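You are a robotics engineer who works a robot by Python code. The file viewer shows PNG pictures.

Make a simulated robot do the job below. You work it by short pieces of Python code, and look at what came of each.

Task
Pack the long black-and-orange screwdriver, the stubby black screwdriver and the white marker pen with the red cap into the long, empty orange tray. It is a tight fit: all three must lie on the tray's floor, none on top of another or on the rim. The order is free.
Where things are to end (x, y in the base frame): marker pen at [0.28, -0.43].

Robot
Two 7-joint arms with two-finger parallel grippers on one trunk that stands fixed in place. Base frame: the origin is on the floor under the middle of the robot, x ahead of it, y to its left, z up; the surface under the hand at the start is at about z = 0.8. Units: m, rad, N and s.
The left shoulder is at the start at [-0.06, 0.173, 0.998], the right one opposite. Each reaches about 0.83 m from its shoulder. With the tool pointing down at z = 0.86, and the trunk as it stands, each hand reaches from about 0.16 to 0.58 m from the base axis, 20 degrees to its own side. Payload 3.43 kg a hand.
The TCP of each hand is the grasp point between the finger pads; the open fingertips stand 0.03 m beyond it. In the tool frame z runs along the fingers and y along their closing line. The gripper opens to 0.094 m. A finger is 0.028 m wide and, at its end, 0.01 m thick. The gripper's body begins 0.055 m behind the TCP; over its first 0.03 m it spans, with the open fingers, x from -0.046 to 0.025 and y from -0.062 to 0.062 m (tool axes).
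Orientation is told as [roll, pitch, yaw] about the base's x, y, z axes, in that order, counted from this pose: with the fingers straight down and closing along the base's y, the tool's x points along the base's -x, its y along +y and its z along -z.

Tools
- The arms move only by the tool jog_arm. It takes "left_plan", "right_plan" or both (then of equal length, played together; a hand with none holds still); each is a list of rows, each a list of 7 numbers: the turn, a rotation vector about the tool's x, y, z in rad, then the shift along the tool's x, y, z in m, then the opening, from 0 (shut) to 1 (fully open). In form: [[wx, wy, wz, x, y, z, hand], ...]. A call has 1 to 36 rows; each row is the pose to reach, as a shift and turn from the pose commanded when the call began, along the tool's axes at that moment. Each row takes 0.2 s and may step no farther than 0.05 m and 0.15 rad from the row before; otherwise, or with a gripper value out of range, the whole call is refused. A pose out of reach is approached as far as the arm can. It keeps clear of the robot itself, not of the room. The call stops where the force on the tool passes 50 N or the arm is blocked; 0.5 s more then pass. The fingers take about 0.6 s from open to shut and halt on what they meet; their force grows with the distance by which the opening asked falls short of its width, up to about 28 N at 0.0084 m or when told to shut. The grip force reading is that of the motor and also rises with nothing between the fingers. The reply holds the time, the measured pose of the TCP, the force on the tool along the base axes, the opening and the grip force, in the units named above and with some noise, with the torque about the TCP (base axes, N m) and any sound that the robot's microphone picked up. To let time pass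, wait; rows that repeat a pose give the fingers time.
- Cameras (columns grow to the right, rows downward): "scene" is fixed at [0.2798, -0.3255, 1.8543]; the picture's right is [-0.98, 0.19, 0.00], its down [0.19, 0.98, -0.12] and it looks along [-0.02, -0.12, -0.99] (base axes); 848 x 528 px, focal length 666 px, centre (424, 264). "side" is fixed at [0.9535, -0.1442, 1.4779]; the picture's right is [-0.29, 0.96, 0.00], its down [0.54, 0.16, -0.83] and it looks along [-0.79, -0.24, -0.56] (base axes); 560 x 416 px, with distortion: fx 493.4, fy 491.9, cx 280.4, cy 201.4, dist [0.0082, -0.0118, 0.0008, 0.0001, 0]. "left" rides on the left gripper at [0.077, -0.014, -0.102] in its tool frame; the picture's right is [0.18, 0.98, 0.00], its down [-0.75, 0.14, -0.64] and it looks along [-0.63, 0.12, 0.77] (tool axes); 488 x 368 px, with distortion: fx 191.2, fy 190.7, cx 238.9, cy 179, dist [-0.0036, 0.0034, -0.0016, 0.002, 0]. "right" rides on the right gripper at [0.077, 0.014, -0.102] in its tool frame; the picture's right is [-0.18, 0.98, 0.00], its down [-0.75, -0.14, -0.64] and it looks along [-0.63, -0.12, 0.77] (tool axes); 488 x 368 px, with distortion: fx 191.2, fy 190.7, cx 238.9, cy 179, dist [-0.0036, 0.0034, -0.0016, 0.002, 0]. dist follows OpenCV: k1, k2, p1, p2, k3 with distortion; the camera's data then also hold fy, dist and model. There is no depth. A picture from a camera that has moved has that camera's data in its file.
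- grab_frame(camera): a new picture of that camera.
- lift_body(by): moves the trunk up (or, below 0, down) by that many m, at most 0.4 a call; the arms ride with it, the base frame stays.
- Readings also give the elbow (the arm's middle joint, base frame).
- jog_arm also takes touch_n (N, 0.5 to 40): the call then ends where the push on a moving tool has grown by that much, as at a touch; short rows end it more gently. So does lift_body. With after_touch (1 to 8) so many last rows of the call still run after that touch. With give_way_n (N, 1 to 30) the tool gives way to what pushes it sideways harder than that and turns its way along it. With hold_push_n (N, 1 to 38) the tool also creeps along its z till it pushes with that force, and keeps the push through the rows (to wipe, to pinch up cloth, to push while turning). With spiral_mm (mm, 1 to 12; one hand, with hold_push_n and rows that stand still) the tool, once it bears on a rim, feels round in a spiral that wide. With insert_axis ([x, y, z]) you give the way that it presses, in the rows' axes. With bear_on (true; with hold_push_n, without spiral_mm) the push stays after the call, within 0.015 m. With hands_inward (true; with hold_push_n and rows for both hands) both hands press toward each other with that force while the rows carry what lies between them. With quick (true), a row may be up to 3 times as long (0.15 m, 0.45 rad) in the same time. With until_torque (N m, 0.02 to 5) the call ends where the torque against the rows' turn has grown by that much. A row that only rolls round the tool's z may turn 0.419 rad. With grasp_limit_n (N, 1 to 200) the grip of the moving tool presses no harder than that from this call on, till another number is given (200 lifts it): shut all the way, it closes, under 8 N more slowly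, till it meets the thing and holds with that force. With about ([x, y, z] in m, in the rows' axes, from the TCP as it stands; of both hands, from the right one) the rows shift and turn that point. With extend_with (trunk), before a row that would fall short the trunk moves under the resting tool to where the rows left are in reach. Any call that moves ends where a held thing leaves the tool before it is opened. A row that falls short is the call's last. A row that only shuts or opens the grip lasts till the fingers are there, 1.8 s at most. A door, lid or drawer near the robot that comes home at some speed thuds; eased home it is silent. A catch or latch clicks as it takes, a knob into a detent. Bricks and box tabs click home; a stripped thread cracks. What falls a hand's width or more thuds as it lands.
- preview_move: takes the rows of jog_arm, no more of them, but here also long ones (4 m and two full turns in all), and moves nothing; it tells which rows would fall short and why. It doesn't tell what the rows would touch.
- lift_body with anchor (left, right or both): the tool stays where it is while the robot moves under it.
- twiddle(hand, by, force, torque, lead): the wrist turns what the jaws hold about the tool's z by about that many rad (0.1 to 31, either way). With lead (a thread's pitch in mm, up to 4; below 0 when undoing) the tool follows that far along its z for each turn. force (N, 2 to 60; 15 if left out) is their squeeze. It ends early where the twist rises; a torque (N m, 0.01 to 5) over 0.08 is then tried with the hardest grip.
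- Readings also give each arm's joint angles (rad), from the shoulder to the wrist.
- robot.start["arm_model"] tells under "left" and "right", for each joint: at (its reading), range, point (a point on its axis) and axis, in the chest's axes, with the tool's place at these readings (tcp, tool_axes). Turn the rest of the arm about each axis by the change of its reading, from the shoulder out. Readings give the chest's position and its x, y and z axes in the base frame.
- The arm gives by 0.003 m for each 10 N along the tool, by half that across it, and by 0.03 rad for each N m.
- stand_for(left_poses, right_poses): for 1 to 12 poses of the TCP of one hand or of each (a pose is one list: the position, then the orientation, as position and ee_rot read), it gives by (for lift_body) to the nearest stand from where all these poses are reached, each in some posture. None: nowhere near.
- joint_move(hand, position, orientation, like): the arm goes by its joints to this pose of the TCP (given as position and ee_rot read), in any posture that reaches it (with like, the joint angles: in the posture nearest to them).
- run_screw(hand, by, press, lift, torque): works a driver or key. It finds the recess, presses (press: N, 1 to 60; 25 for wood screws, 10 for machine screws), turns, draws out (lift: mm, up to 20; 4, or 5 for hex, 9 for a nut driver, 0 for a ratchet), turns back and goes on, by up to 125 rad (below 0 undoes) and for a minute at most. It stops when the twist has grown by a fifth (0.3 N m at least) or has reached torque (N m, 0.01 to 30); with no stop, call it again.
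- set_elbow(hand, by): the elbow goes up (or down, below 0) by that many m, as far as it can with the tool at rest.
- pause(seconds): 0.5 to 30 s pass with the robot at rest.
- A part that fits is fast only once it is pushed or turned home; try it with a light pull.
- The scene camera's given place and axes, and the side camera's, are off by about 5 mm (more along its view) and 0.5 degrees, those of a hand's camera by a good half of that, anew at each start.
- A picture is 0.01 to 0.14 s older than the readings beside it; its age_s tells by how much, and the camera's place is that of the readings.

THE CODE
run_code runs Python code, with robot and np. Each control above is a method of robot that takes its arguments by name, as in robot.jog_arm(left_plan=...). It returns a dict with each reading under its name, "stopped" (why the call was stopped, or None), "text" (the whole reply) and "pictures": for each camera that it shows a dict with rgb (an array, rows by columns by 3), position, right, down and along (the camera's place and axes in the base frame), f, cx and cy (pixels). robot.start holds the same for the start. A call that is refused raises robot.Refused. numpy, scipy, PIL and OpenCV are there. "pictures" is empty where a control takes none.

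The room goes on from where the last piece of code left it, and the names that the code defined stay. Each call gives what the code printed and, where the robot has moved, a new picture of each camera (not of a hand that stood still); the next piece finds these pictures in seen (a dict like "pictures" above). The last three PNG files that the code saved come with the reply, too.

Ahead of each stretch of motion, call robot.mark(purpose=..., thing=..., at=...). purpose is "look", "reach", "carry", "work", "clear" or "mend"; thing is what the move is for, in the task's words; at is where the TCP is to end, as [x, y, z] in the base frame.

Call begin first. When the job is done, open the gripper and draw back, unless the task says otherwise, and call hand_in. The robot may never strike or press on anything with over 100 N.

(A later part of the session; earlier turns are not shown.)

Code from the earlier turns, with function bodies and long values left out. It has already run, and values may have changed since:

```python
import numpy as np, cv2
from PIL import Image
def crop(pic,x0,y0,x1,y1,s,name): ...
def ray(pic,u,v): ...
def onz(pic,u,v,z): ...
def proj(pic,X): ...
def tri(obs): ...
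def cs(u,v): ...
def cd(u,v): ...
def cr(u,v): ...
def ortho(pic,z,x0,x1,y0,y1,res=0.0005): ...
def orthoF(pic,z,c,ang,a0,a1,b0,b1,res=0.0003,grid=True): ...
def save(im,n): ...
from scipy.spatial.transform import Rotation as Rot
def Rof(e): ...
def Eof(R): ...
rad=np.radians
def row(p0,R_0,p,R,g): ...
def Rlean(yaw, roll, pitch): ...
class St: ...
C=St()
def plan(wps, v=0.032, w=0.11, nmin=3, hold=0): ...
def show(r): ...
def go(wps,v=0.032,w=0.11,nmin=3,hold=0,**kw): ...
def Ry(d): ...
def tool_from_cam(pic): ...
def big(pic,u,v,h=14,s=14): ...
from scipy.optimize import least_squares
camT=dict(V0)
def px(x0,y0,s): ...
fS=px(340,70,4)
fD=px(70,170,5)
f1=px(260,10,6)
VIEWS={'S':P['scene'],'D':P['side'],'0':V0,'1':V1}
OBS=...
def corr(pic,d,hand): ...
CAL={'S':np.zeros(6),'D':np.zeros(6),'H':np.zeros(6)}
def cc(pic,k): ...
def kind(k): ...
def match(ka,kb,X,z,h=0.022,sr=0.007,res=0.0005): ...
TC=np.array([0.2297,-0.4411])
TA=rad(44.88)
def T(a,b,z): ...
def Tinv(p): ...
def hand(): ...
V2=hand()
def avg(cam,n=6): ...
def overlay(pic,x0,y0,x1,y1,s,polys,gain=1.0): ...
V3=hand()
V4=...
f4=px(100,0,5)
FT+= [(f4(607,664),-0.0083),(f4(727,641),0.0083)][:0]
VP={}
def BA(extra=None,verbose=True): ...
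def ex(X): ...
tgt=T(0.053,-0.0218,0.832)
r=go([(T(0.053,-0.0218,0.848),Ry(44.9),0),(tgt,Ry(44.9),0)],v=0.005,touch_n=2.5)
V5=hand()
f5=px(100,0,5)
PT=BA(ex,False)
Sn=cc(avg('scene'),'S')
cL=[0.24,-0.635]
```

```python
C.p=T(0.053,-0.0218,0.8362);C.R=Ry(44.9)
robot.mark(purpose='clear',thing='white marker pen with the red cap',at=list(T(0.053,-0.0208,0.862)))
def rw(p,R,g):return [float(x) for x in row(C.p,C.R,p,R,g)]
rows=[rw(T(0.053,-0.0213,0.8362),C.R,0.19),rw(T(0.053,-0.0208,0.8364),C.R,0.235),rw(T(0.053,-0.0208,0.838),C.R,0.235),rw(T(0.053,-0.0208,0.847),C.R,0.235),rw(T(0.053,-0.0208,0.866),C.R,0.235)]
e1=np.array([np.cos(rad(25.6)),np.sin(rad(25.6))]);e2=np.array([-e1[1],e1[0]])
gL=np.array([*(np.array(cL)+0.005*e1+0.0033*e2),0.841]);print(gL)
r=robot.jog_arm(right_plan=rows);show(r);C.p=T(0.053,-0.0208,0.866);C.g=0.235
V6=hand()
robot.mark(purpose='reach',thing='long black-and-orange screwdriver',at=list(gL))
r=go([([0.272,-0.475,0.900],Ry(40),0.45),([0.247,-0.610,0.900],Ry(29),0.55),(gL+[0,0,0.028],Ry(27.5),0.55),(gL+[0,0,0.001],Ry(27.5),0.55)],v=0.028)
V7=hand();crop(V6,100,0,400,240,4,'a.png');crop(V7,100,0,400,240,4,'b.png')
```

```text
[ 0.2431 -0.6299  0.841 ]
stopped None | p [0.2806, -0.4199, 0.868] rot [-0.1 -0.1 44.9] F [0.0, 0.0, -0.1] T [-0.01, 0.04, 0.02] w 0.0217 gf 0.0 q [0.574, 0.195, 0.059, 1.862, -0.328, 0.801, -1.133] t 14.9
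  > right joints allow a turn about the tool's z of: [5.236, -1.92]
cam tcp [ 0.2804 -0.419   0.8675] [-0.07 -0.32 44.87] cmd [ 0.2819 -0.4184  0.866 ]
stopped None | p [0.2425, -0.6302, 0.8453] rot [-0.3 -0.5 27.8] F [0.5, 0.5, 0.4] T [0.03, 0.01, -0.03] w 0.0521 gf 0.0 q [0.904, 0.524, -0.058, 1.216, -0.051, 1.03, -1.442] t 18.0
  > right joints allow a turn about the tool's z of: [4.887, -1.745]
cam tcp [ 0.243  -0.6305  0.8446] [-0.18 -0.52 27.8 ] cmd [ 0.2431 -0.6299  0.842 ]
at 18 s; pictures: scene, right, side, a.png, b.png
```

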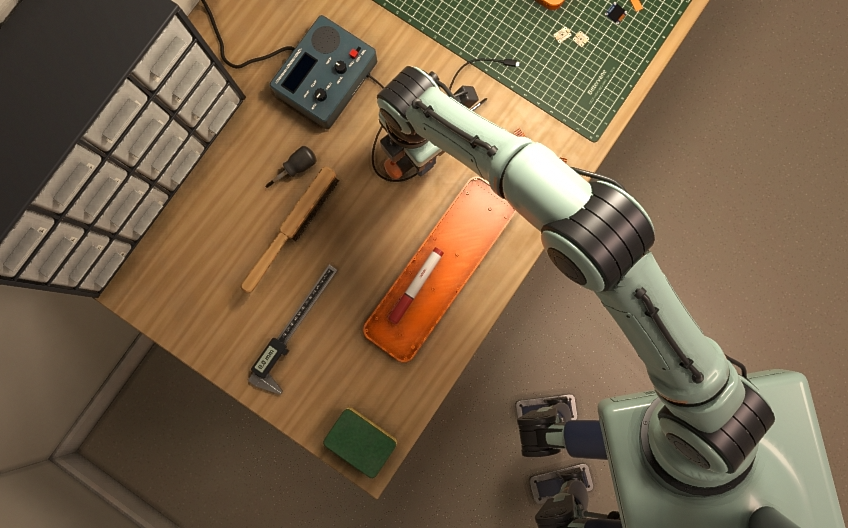

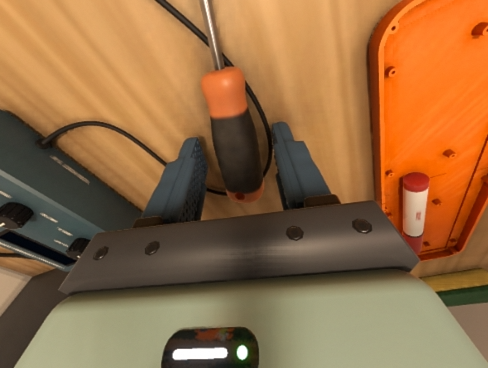

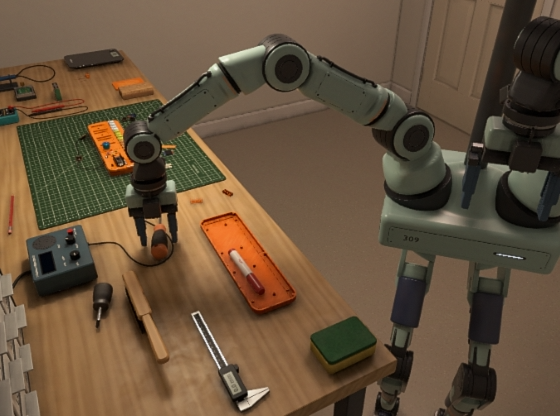

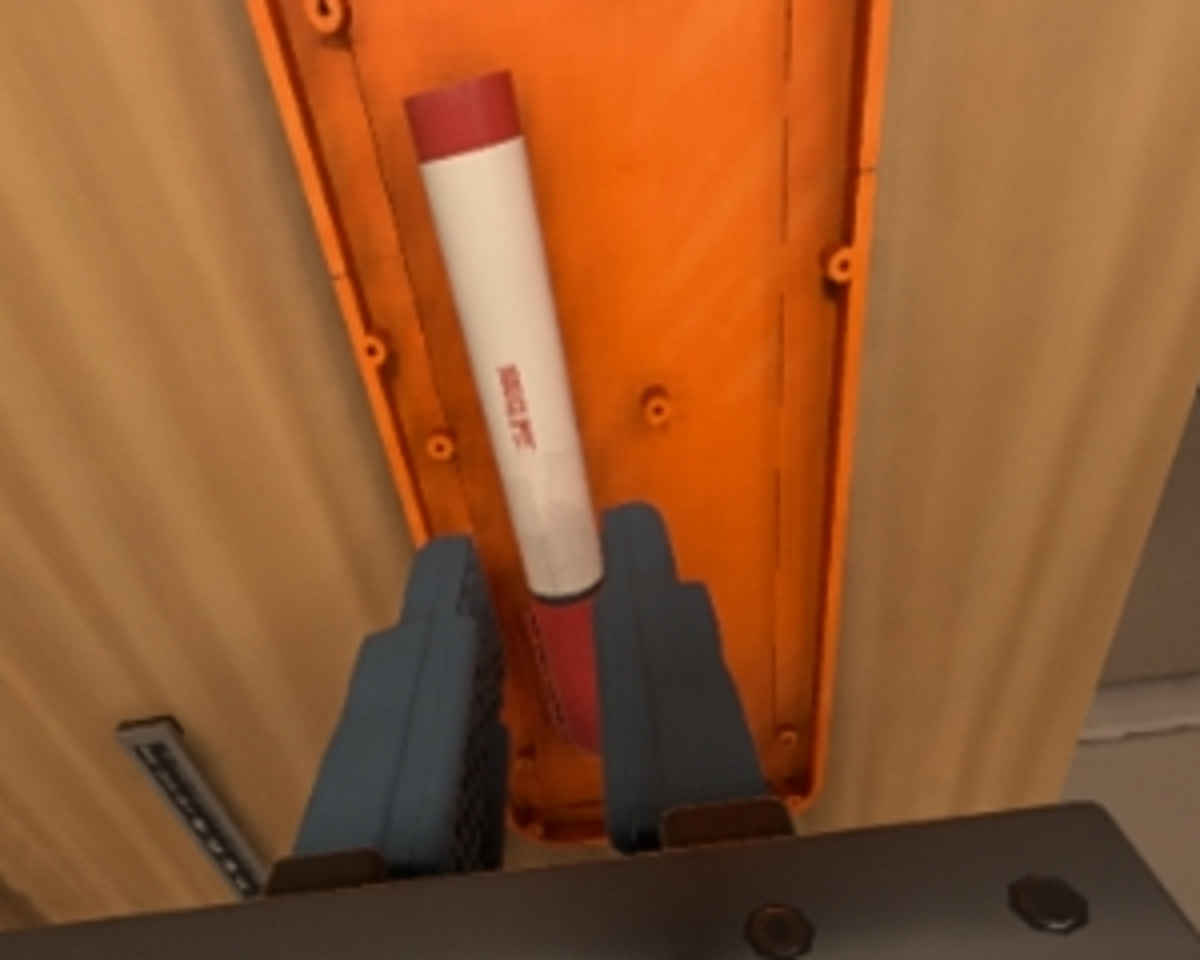

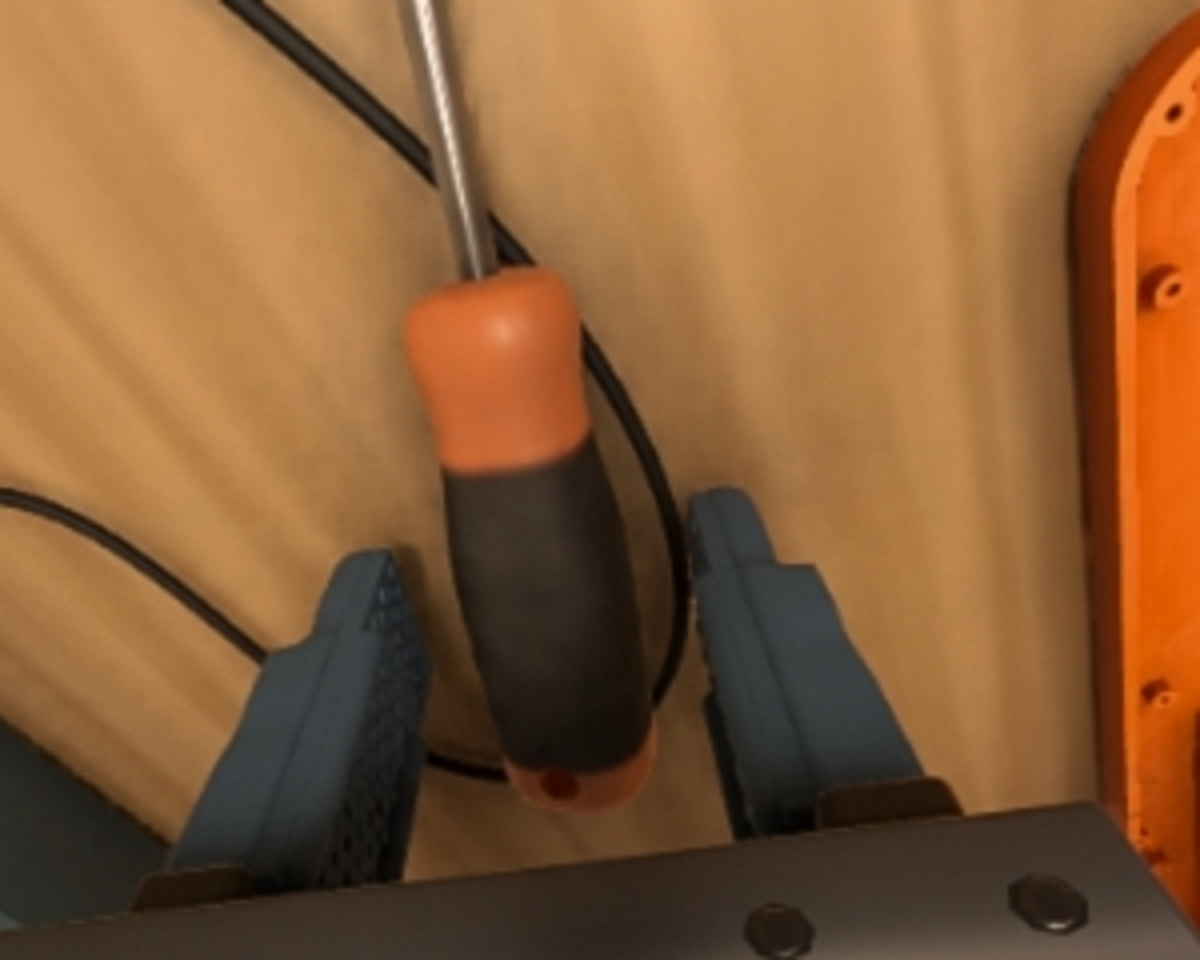

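```python
Sn=cc(avg('scene'),'S');Dn=cc(avg('side'),'D')
TC0=TC.copy();TA0=TA
A=orthoF(VP['S'],0.815,TC,TA,-0.17,0.17,-0.06,0.06,0.00025);B=orthoF(Sn,0.815,TC,TA,-0.17,0.17,-0.06,0.06,0.00025)
save(np.vstack([A,B,orthoF(cc(V6,'H'),0.815,TC,TA,-0.17,0.17,-0.06,0.06,0.00025)]),'a.png')
H7=cc(V7,'H');p7,R7=tool_from_cam(V7)
save(np.vstack([orthoF(H7,0.8185,p7,rad(27.8),-0.10,0.08,-0.05,0.05,0.0002),orthoF(Sn,0.8185,p7,rad(27.8),-0.10,0.08,-0.05,0.05,0.0002)]),'b.png')
f7=px(100,0,4)
print(tri([(H7,*f7(558,784)),(VP['S'],*fS(211,372)),(VP['D'],*fD(430,377))]))
```

```text
(array([ 0.2755, -0.6178,  0.834 ]), [1.0, 0.6, 0.5])
at 18 s; pictures: a.png, b.png
```

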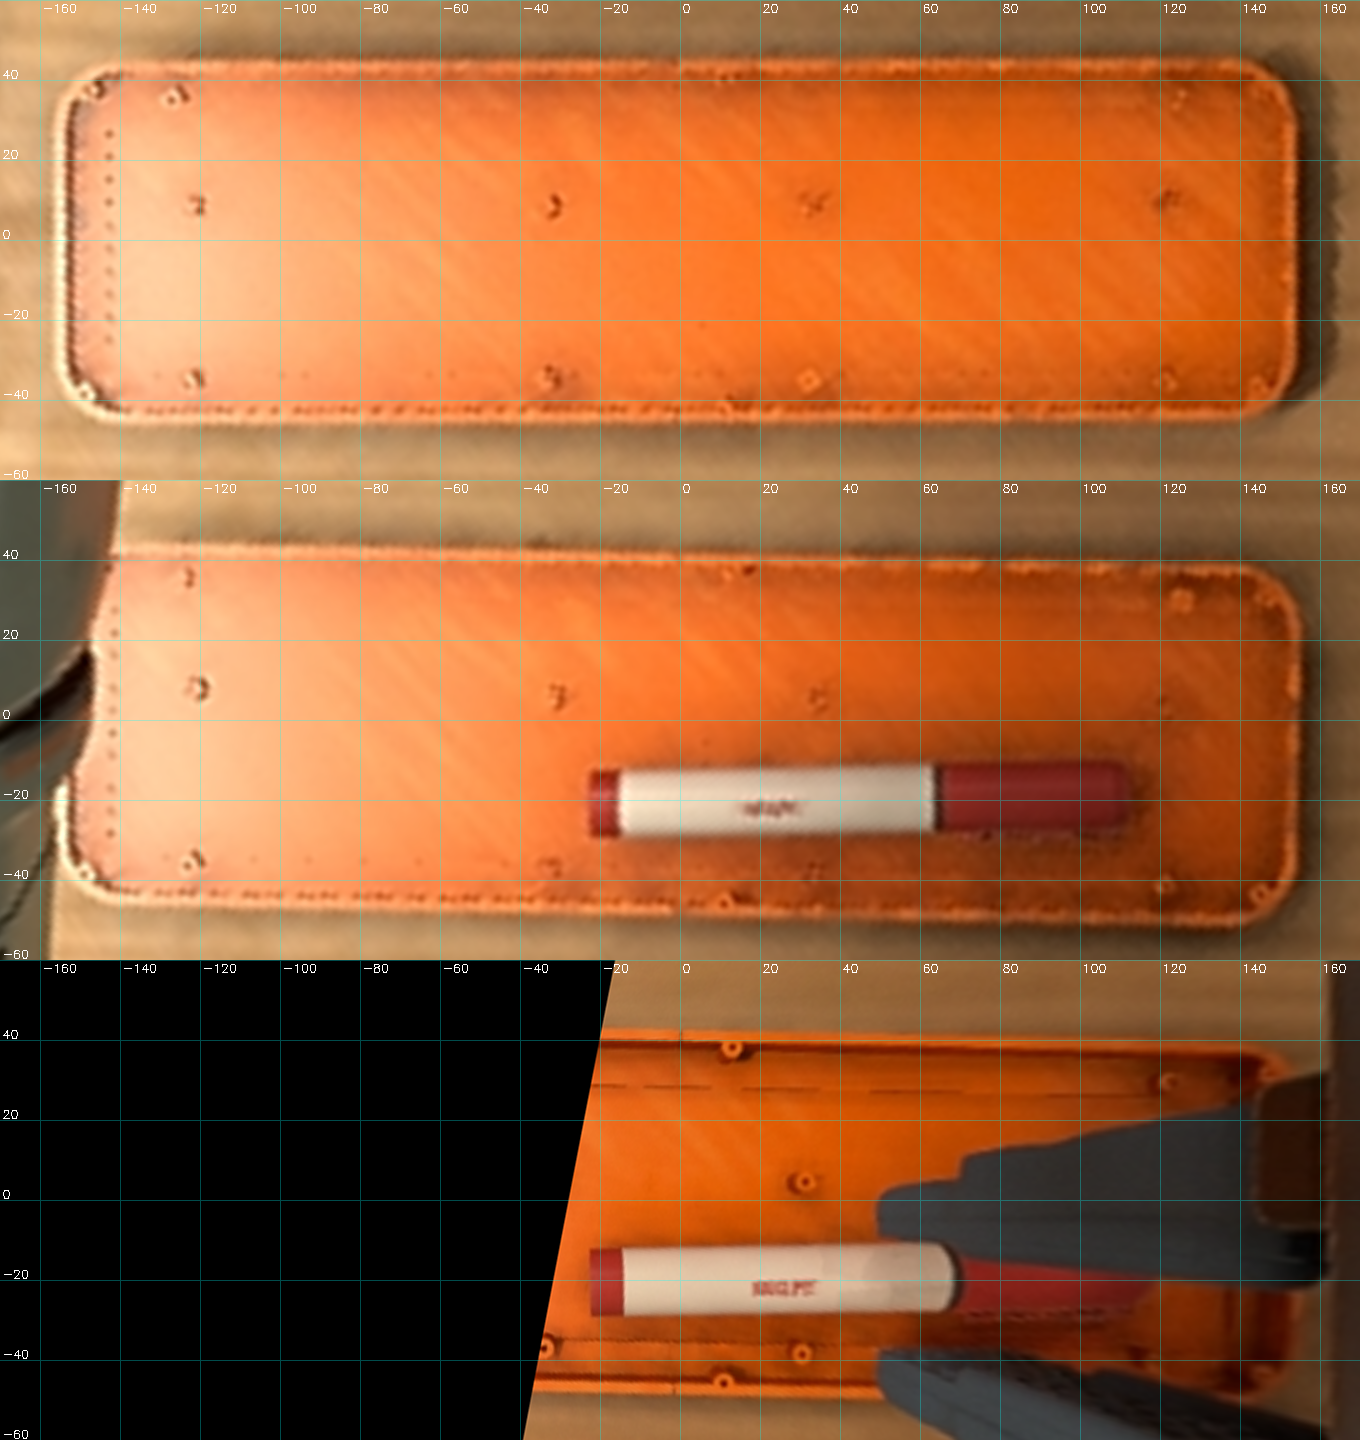

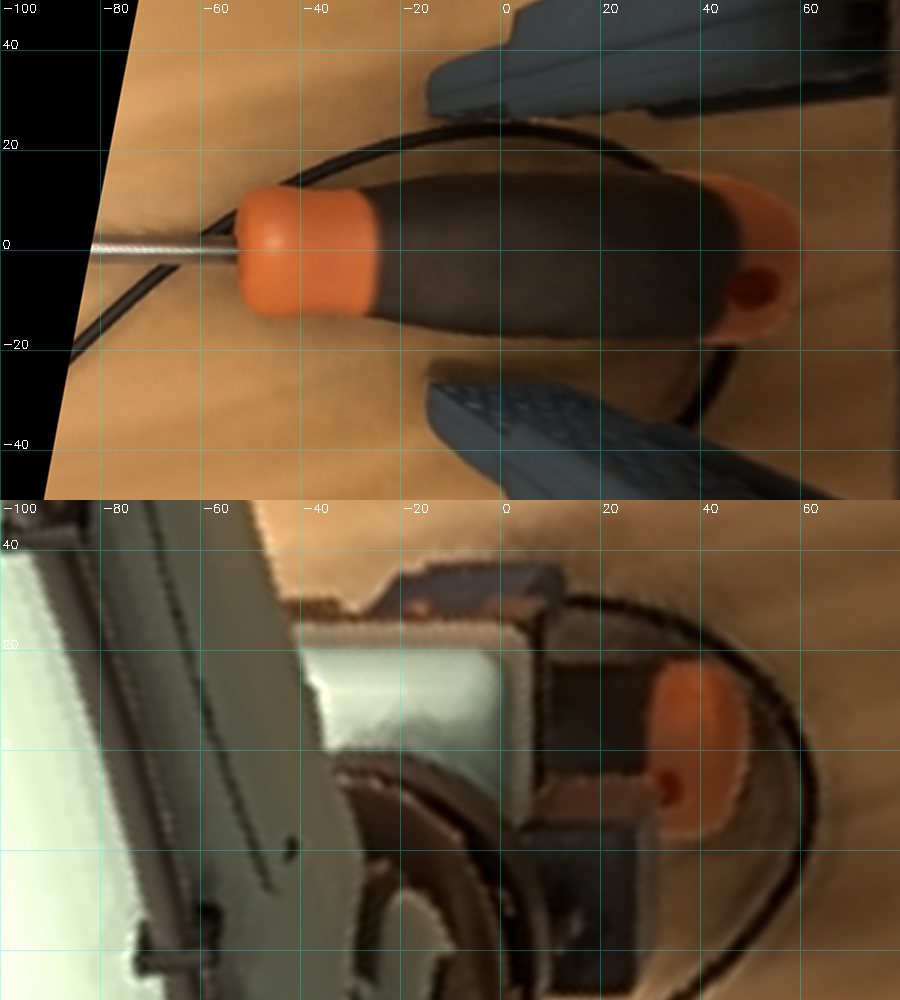

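```python
TC=T(0.0005,-0.0031,0)[:2];TA=TA0-rad(1.15);print(TC,np.degrees(TA))
tgt=C.p+np.array([0.0003,-0.0005,-0.0042])
robot.mark(purpose='reach',thing='long black-and-orange screwdriver',at=list(tgt))
rows=plan([(tgt,Ry(27.0),0.43)],nmin=2)
rows=rows+[rows[-1][:6]+[0.0]]
r=robot.jog_arm(right_plan=rows);show(r);C.p=np.array(tgt);C.R=Ry(27.0);C.g=0.0
V8=hand()
if 0.027<r['right_gripper_width']<0.036:
    tgt=T(0.065,0.0235,0.868)
    robot.mark(purpose='carry',thing='long black-and-orange screwdriver',at=list(tgt))
    r=go([(C.p+[0,0.002,0.035],Ry(27.2),0),([0.250,-0.510,0.900],Ry(36),0),(T(0.061,0.020,0.886),Ry(43),0),(tgt,Ry(43.5),0)],v=0.028)
    V9=hand();crop(V8,100,0,400,240,4,'a.png');crop(V9,100,0,400,240,4,'b.png')
```

```text
[ 0.2322 -0.4429] 43.730000000000004
stopped None | p [0.2427, -0.6301, 0.8394] rot [-0.1 -0.3 27.3] F [-0.5, -0.4, 1.2] T [-0.02, 0.05, 0.02] w 0.0333 gf 27.9 q [0.904, 0.531, -0.059, 1.218, -0.049, 1.021, -1.435] t 19.6
  > right joints allow a turn about the tool's z of: [4.887, -1.745]
cam tcp [ 0.2422 -0.6298  0.8394] [-0.11 -0.55 27.25] cmd [ 0.2434 -0.6304  0.8378]
stopped None | p [0.2624, -0.3821, 0.8701] rot [-0.2 -0.3 43.4] F [0.2, 0.4, -0.4] T [0.04, 0.0, 0.0] w 0.0333 gf 28.1 q [0.525, 0.112, 0.065, 2.019, -0.361, 0.74, -1.012] t 23.0
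  > right joints allow a turn about the tool's z of: [4.014, -2.094]
cam tcp [ 0.2622 -0.3811  0.8691] [-0.22 -0.61 43.37] cmd [ 0.263 -0.381  0.868]
at 23 s; pictures: scene, right, side, a.png, b.png
```

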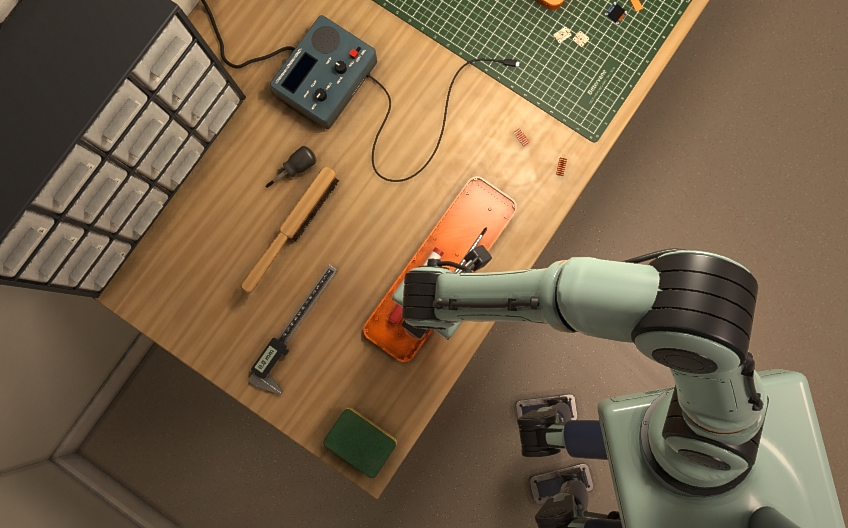

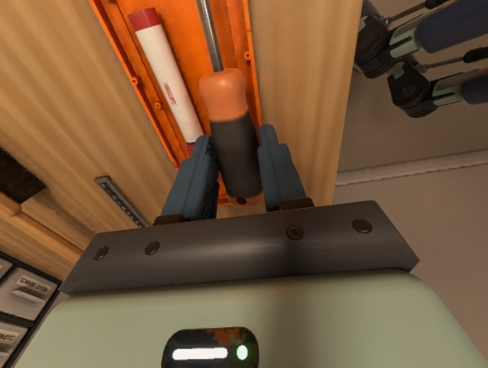

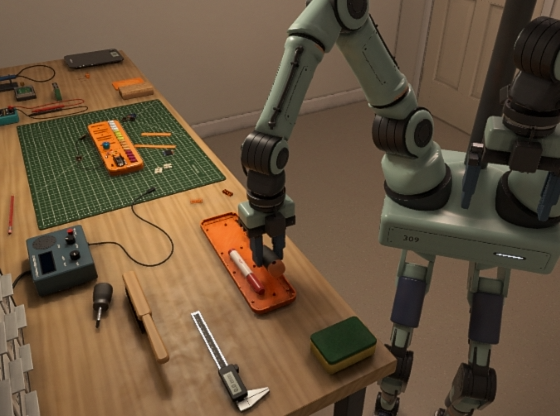

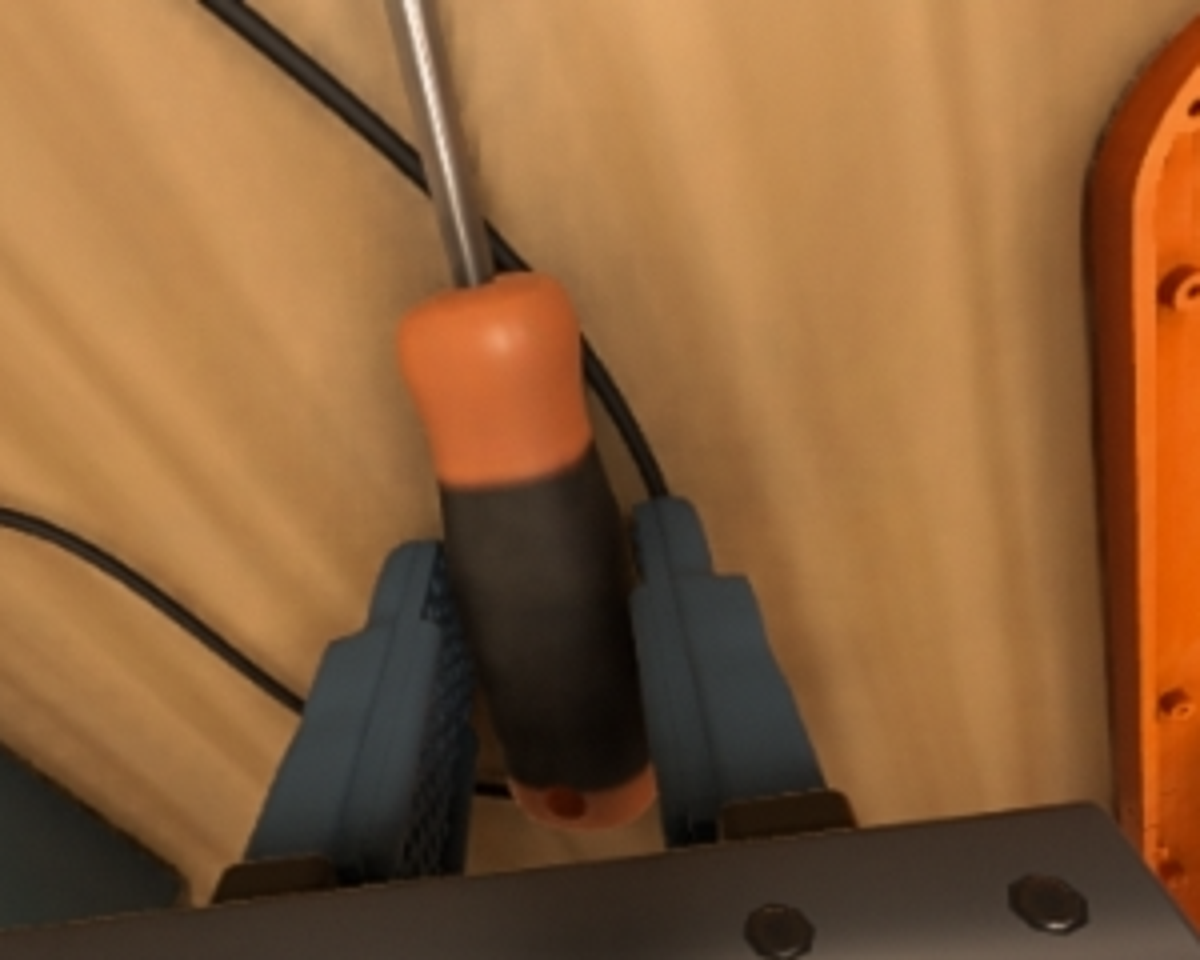

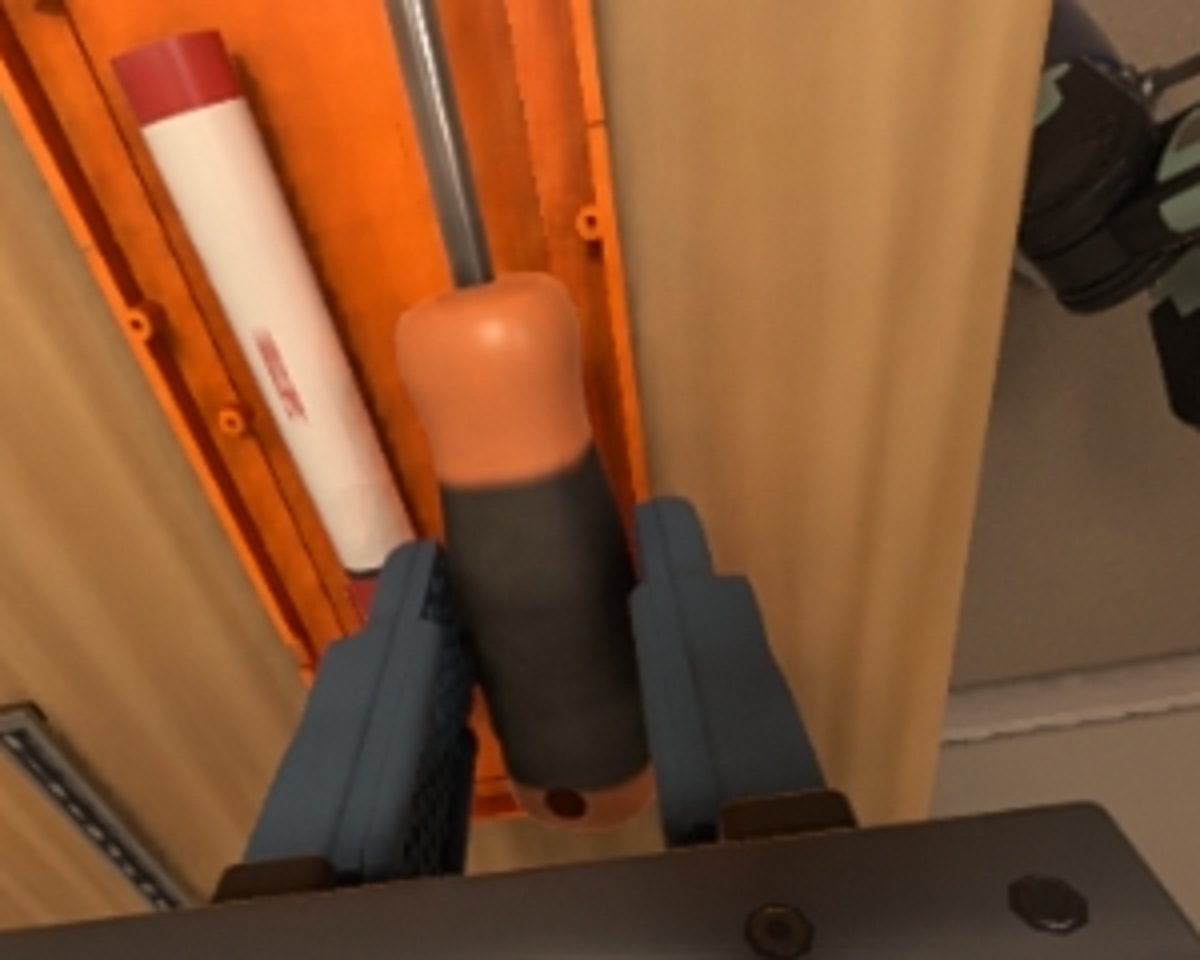

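```python
def rel(V,obs):
    # shift of the hand (base frame) that makes known tray points fit
    H=cc(V,'H');X=np.array([T(*TP[k]) for k in obs]);uv=np.array(list(obs.values()))
    def res(d):
        q=dict(H);q['position']=H['position']+d[:3];Rz=Rot.from_euler('z',d[3]).as_matrix()
        for k in('right','down','along'):q[k]=Rz@H[k]
        return np.r_[(proj(q,X)-uv).ravel()/0.4,d[:3]/0.002,d[3]/0.004],q
    s=least_squares(lambda d:res(d)[0],np.zeros(4),x_scale=0.001)
    print('shift',s.x,'res',s.fun.round(1));return s.x,res(s.x)[1]
sv=(TC.copy(),TA);TC,TA=TC0,TA0
TP={k:Tinv(v) for k,v in PT.items() if k[0] in 'BWC'};TC,TA=sv
d,H9=rel(V9,{'W1':f7(589,222),'W2':f7(138,324),'B7':f7(231,421)})
p9,R9=tool_from_cam(V9);print(Tinv(p9+d[:3]),'cmd',Tinv(C.p))
save(np.vstack([orthoF(H9,z,TC,TA,-0.03,0.17,-0.06,0.06,0.0002) for z in (0.8145,0.8145+0.0335)]),'a.png')
Sn=cc(avg('scene'),'S');Dn=cc(avg('side'),'D')
save(orthoF(Sn,0.836,TC,TA,-0.17,0.17,-0.06,0.06,0.00025),'b.png')
```

```text
shift [-0.0003  0.     -0.0002  0.0027] res [-0.1 -0.4 -0.   0.4  0.2  0.  -0.2  0.  -0.1  0.7]
[0.0642 0.0242 0.8689] cmd [0.065  0.0235 0.868 ]
at 23 s; pictures: a.png, b.png
```

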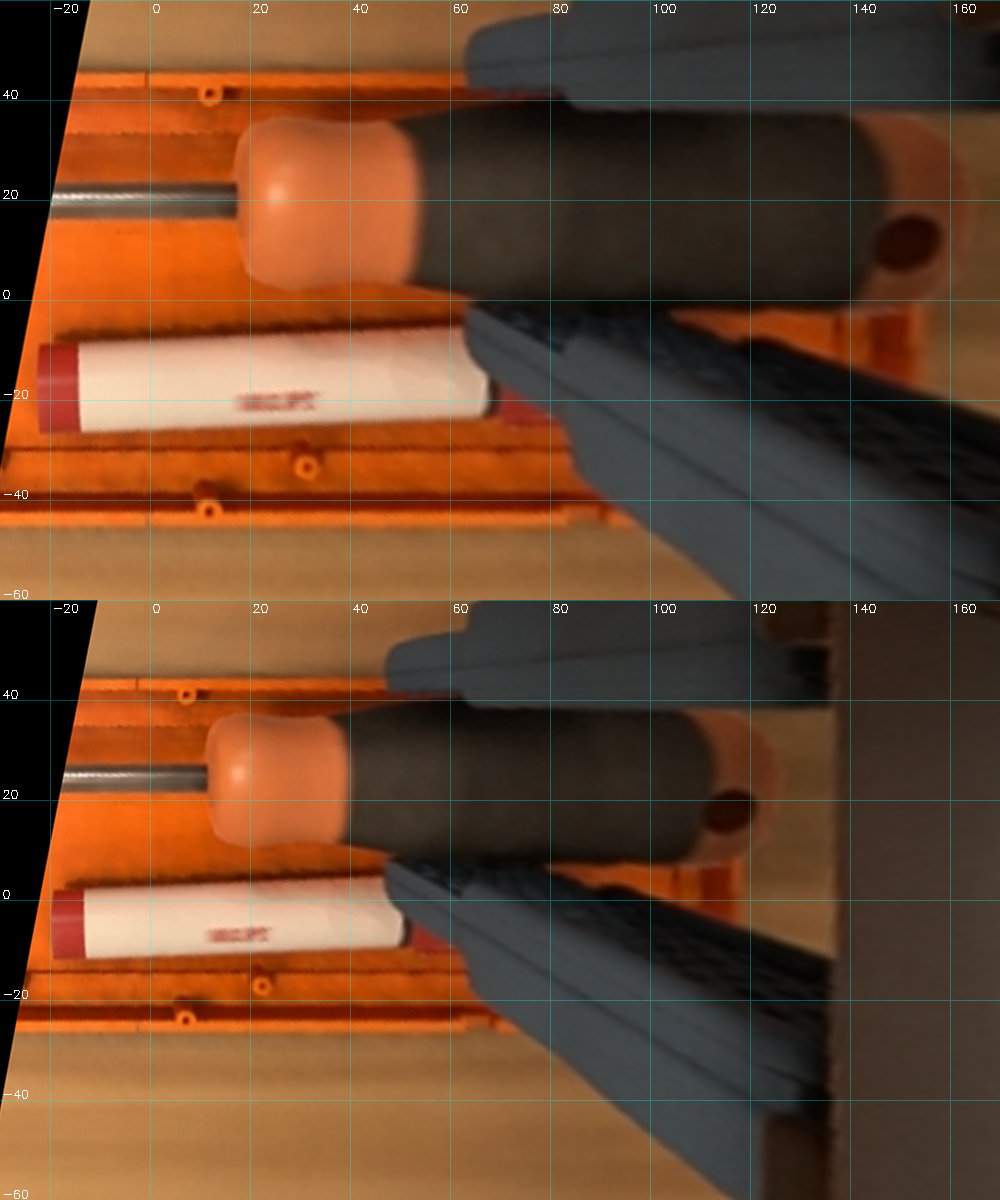

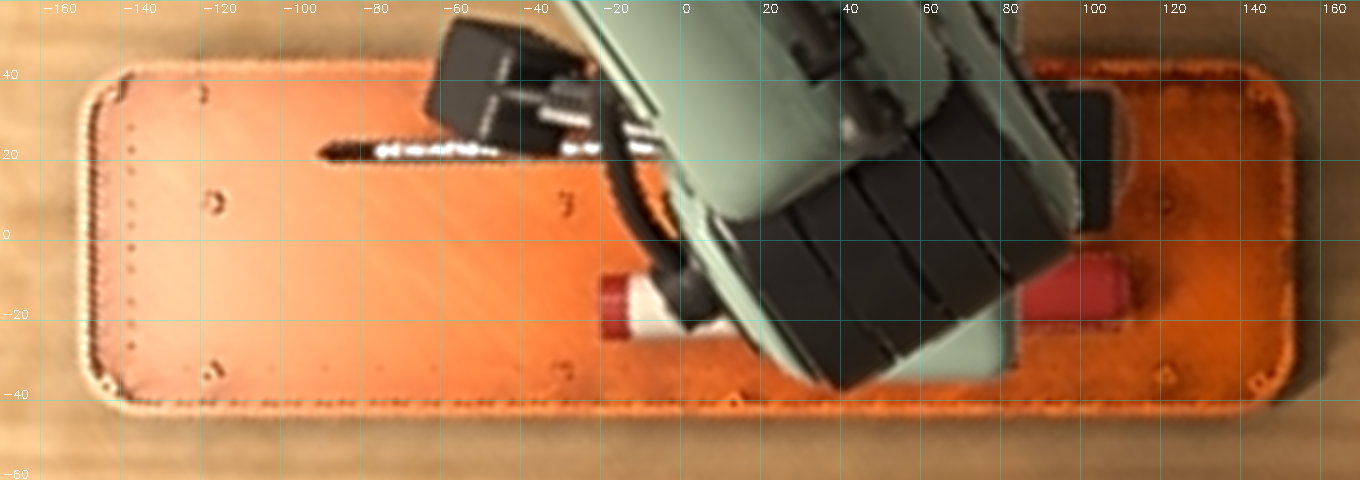

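```python
tgt=T(0.0655,0.0235,0.838)
robot.mark(purpose='carry',thing='long black-and-orange screwdriver',at=list(T(0.0655,0.0235,0.842)))
r=go([(tgt,Ry(43.5),0)],v=0.005,touch_n=2.0)
V10=hand();print(Tinv(r['right_position']),Tinv(tool_from_cam(V10)[0]));crop(V10,100,0,400,240,4,'a.png')
```

```text
stopped stopped in row 8 (right hand): the force on the tool changed by as much as was asked; the commanded pose now lies on the row's line, as far along as the tool got | p [0.2628, -0.3815, 0.8432] rot [-0.2 -0.3 43.4] F [1.2, -0.1, 0.2] T [0.01, 0.01, 0.03] w 0.0333 gf 27.9 q [0.529, 0.169, 0.049, 2.037, -0.389, 0.668, -0.99] t 25.2
  > right joints allow a turn about the tool's z of: [5.236, -2.094]
  > stopped in row 8 (right hand): the force on the tool changed by as much as was asked; the commanded pose now lies on the row's line, as far along as the tool got
cam tcp [ 0.2624 -0.3829  0.8432] [-0.29 -0.49 43.41] cmd [ 0.2628 -0.3815  0.8432]
[0.0646 0.0233 0.8432] [0.0633 0.0225 0.8432]
at 25 s; pictures: scene, right, side, a.png
```

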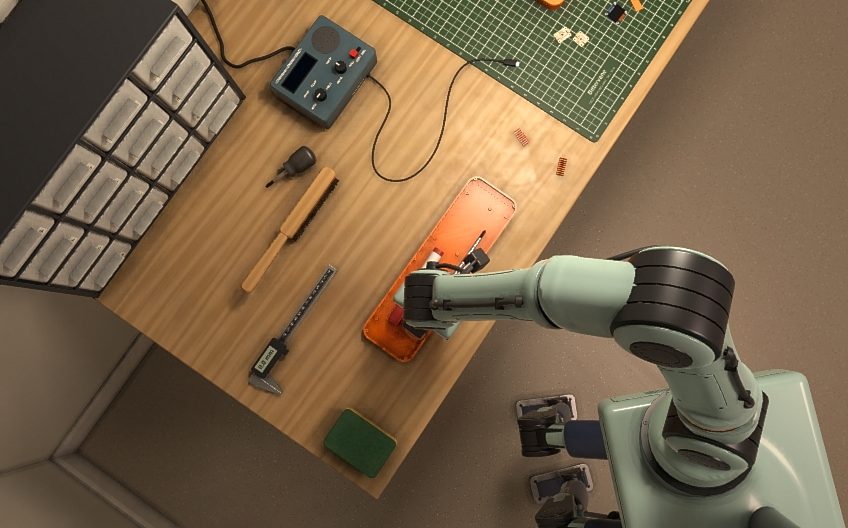

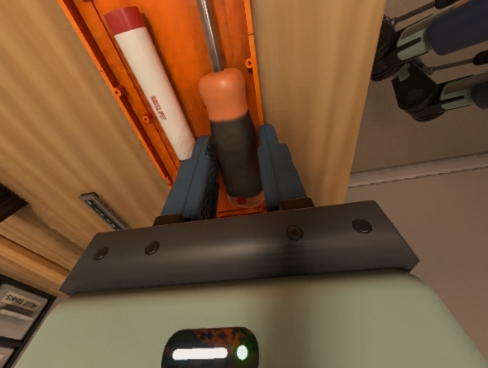

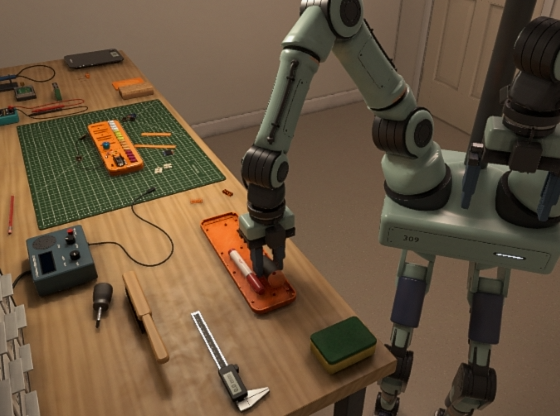

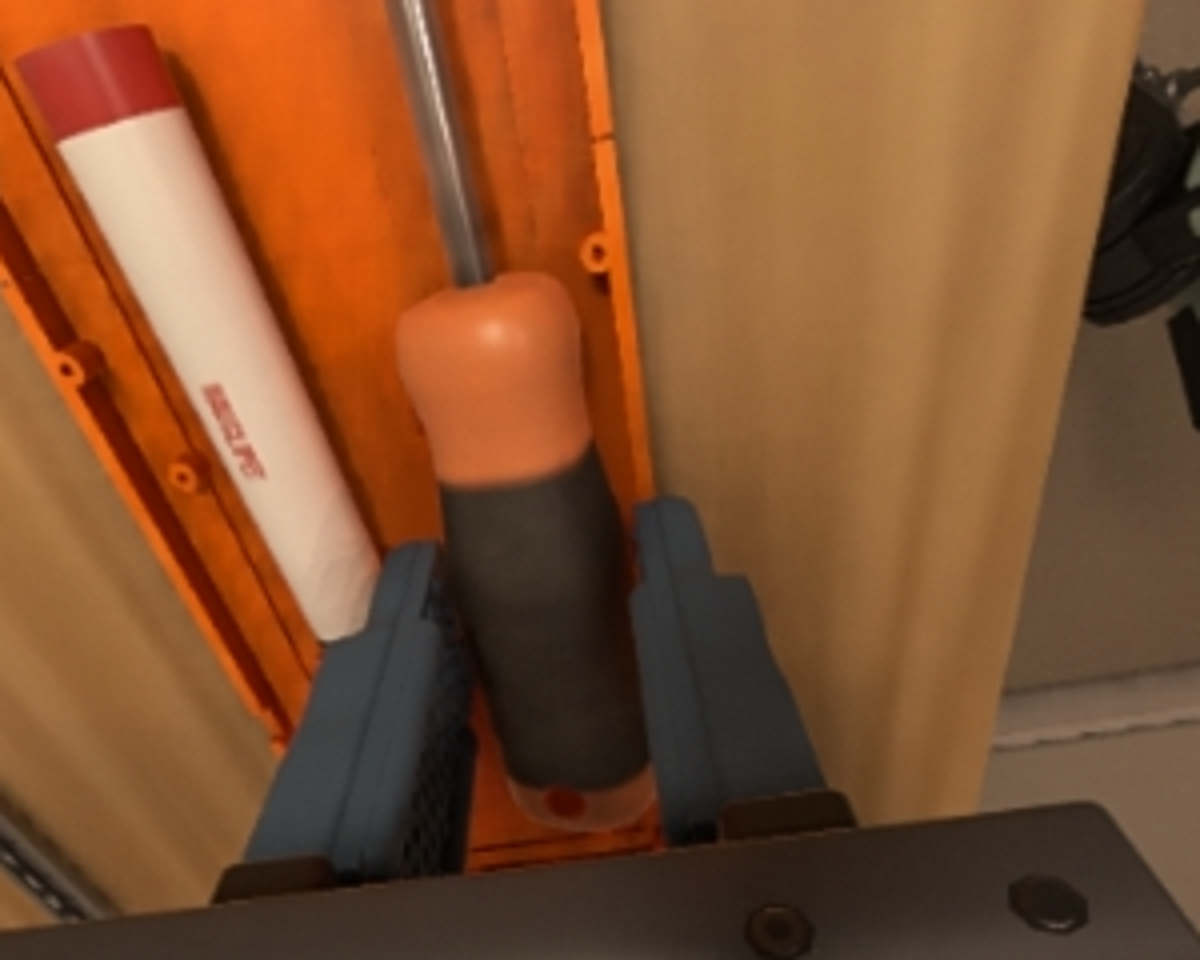

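```python
Sn=cc(avg('scene',8),'S');Dn=cc(avg('side',8),'D')
gS=px(240,120,8);gD=px(70,255,8)
S0,D0=VP['S'],VP['D']
for n,a,b in [('tip',gS(207,537),gD(215,586)),('tipjoin',gS(266,491),gD(228,519)),('shaft root',gS(376,412),gD(241,416)),
 ('brush far L',gS(675,375),gD(420,153)),('brush far R',gS(757,422),gD(502,125)),('brush near L',gS(323,880),gD(553,492)),('brush near R',gS(410,935),gD(645,457))]:
    print(n,*tri([(S0,*a),(D0,*b)]))
cS=[0.415,-0.657]
save(np.vstack([orthoF(Sn,z,cS,rad(24),-0.10,0.12,-0.06,0.07,0.0002) for z in(0.819,0.842)]),'a.png')
im=overlay(Dn,80,260,180,370,10,[],1.5);save(im,'b.png')
```

```text
tip [ 0.4814 -0.6237  0.8081] [0.1, 0.1]
tipjoin [ 0.4673 -0.6292  0.8128] [0.2, 0.2]
shaft root [ 0.4429 -0.6404  0.817 ] [0.5, 0.5]
brush far L [ 0.3803 -0.6279  0.8451] [0.0, 0.0]
brush far R [ 0.3662 -0.6154  0.8449] [0.5, 0.5]
brush near L [ 0.4635 -0.544   0.844 ] [0.7, 0.7]
brush near R [ 0.4489 -0.5304  0.8438] [0.7, 0.7]
at 25 s; pictures: a.png, b.png
```

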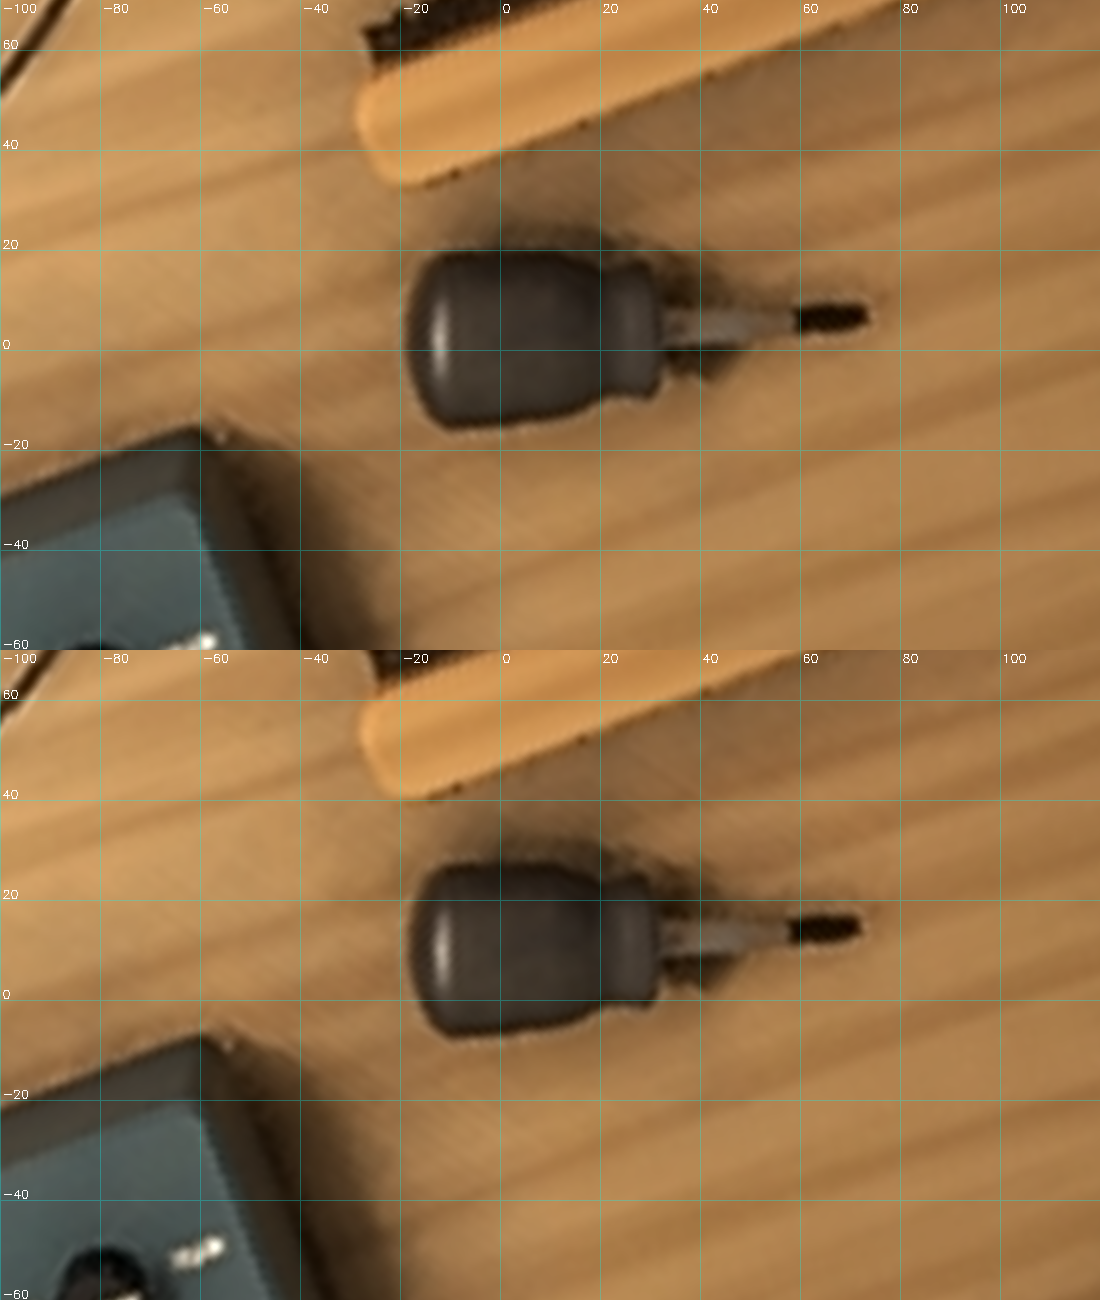

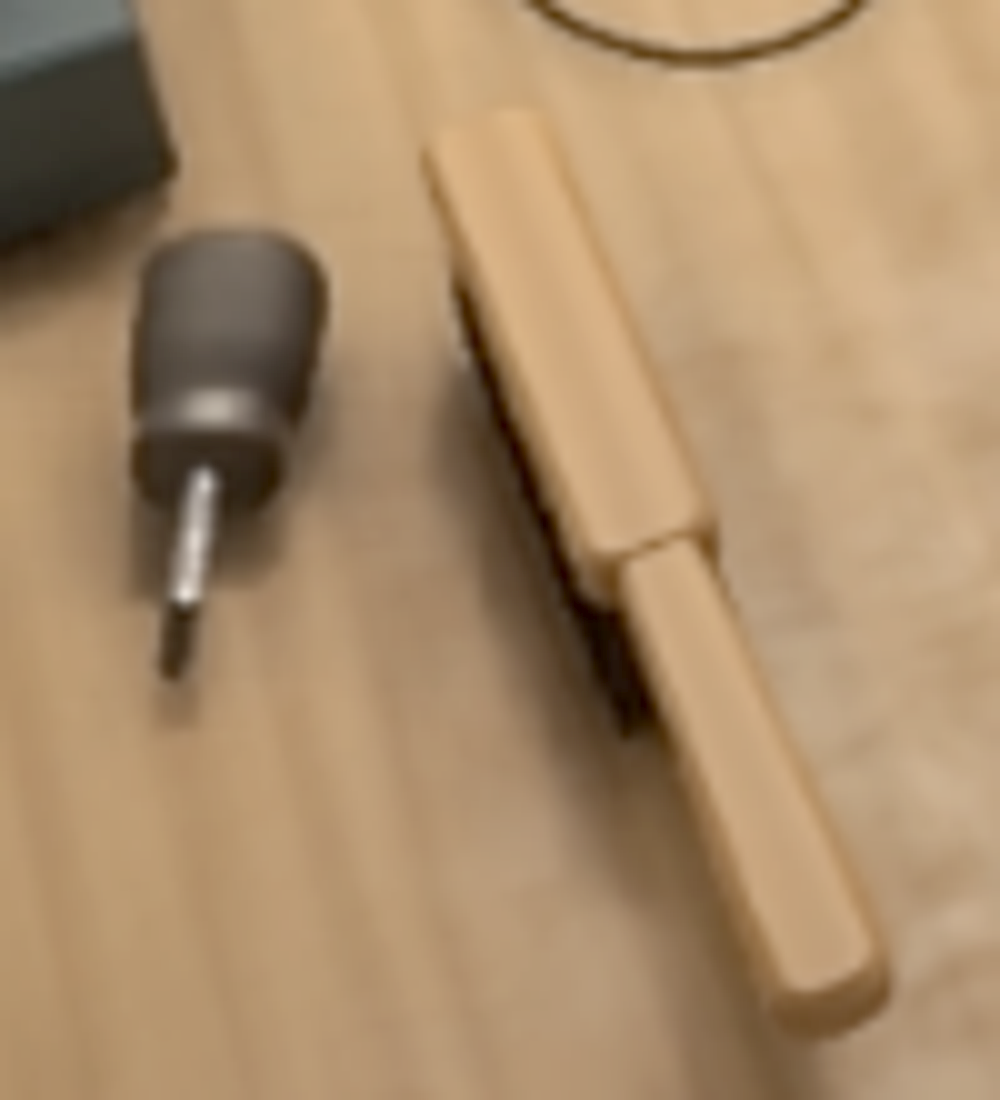

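```python
# finger profile from the hand camera (near face x=0.014)
ct=corr(camT,CAL['H'],0)
def onx(u,v,x=0.014):
    o,d=ray(ct,u,v);return o+d*(x-o[0])/d[0]
for uv in [(636,505),(680,498),(698,520),(715,573),(748,577),(765,648),(824,790),(632,600),(668,842),(720,805),(848,793)]:
    print(uv,(onx(*f7(*uv))*1000).round(1))
print('rail',[(onx(u,v,0.025)*1000).round(1) for u,v in((92,231),(373,201),(62,291),(418,262))])
sh=np.array([-0.0592,-0.1737]);u=np.array([0.46,-0.634])-sh;u/=np.linalg.norm(u)
for dd in (0.58,0.60,0.61,0.62,0.63,0.64,0.66):
    print(dd,robot.stand_for(right_poses=[[*(sh+u*dd),0.84,0,0,rad(24)]])['text'])
def L(s,y,z):return np.array([cS[0]+s*np.cos(rad(24))-y*np.sin(rad(24)),cS[1]+s*np.sin(rad(24))+y*np.cos(rad(24)),z])
gp=L(0.049,0.003,0.8135)
for pitch in (0,-8,-15,-25):
    out=[]
    for roll in (-22,-24,-26,-28,-30,-32):
        R=Rlean(24.6,roll,pitch);p=gp-R[:,2]*0.023
        t=robot.preview_move(right_plan=[rw([0.33,-0.55,0.93],Rlean(30,-12,0),0.2),rw(p-R[:,2]*0.05,R,0.2),rw(p,R,0.2)])['text']
        out.append((roll,'ok' if 'every' in t else t[t.find('short by'):][:18],robot.stand_for(right_poses=[list(p)+list(Eof(R))])['text']))
    print(pitch,out)
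```

```text
(636, 505) [14.  17.9 27.1]
(680, 498) [14.  25.5 26.8]
(698, 520) [14.  27.3 17.7]
(715, 573) [14.  27.3  0.4]
(748, 577) [14.  31.6 -2.1]
(765, 648) [ 14.   30.4 -19.4]
(824, 790) [ 14.   31.1 -44.3]
(632, 600) [14.  15.  -3.2]
(668, 842) [ 14.   15.1 -48.5]
(720, 805) [ 14.   20.8 -44.5]
(848, 793) [ 14.   33.2 -45.1]
rail [array([ 25. , -47.7, -57.7]), array([ 25. ,  46.1, -59.2]), array([ 25. , -43.7, -77.8]), array([ 25. ,  46.1, -77.6])]
0.58 by: 0.0
0.6 by: None
0.61 by: None
0.62 by: None
0.63 by: None
0.64 by: None
0.66 by: None
0 [(-22, 'ok', 'by: None'), (-24, 'ok', 'by: None'), (-26, 'ok', 'by: None'), (-28, 'ok', 'by: None'), (-30, 'ok', 'by: 0.0'), (-32, 'ok', 'by: 0.0')]
-8 [(-22, 'ok', 'by: None'), (-24, 'ok', 'by: None'), (-26, 'ok', 'by: 0.0'), (-28, 'ok', 'by: 0.0'), (-30, 'ok', 'by: 0.0'), (-32, 'ok', 'by: 0.0')]
-15 [(-22, 'ok', 'by: None'), (-24, 'ok', 'by: 0.0'), (-26, 'ok', 'by: 0.0'), (-28, 'ok', 'by: 0.0'), (-30, 'ok', 'by: 0.0'), (-32, 'ok', 'by: 0.0')]
-25 [(-22, 'ok', 'by: 0.0'), (-24, 'ok', 'by: 0.0'), (-26, 'ok', 'by: 0.0'), (-28, 'ok', 'by: 0.0'), (-30, 'ok', 'by: 0.0'), (-32, 'ok', 'by: 0.0')]
at 25 s; pictures: scene, side
```

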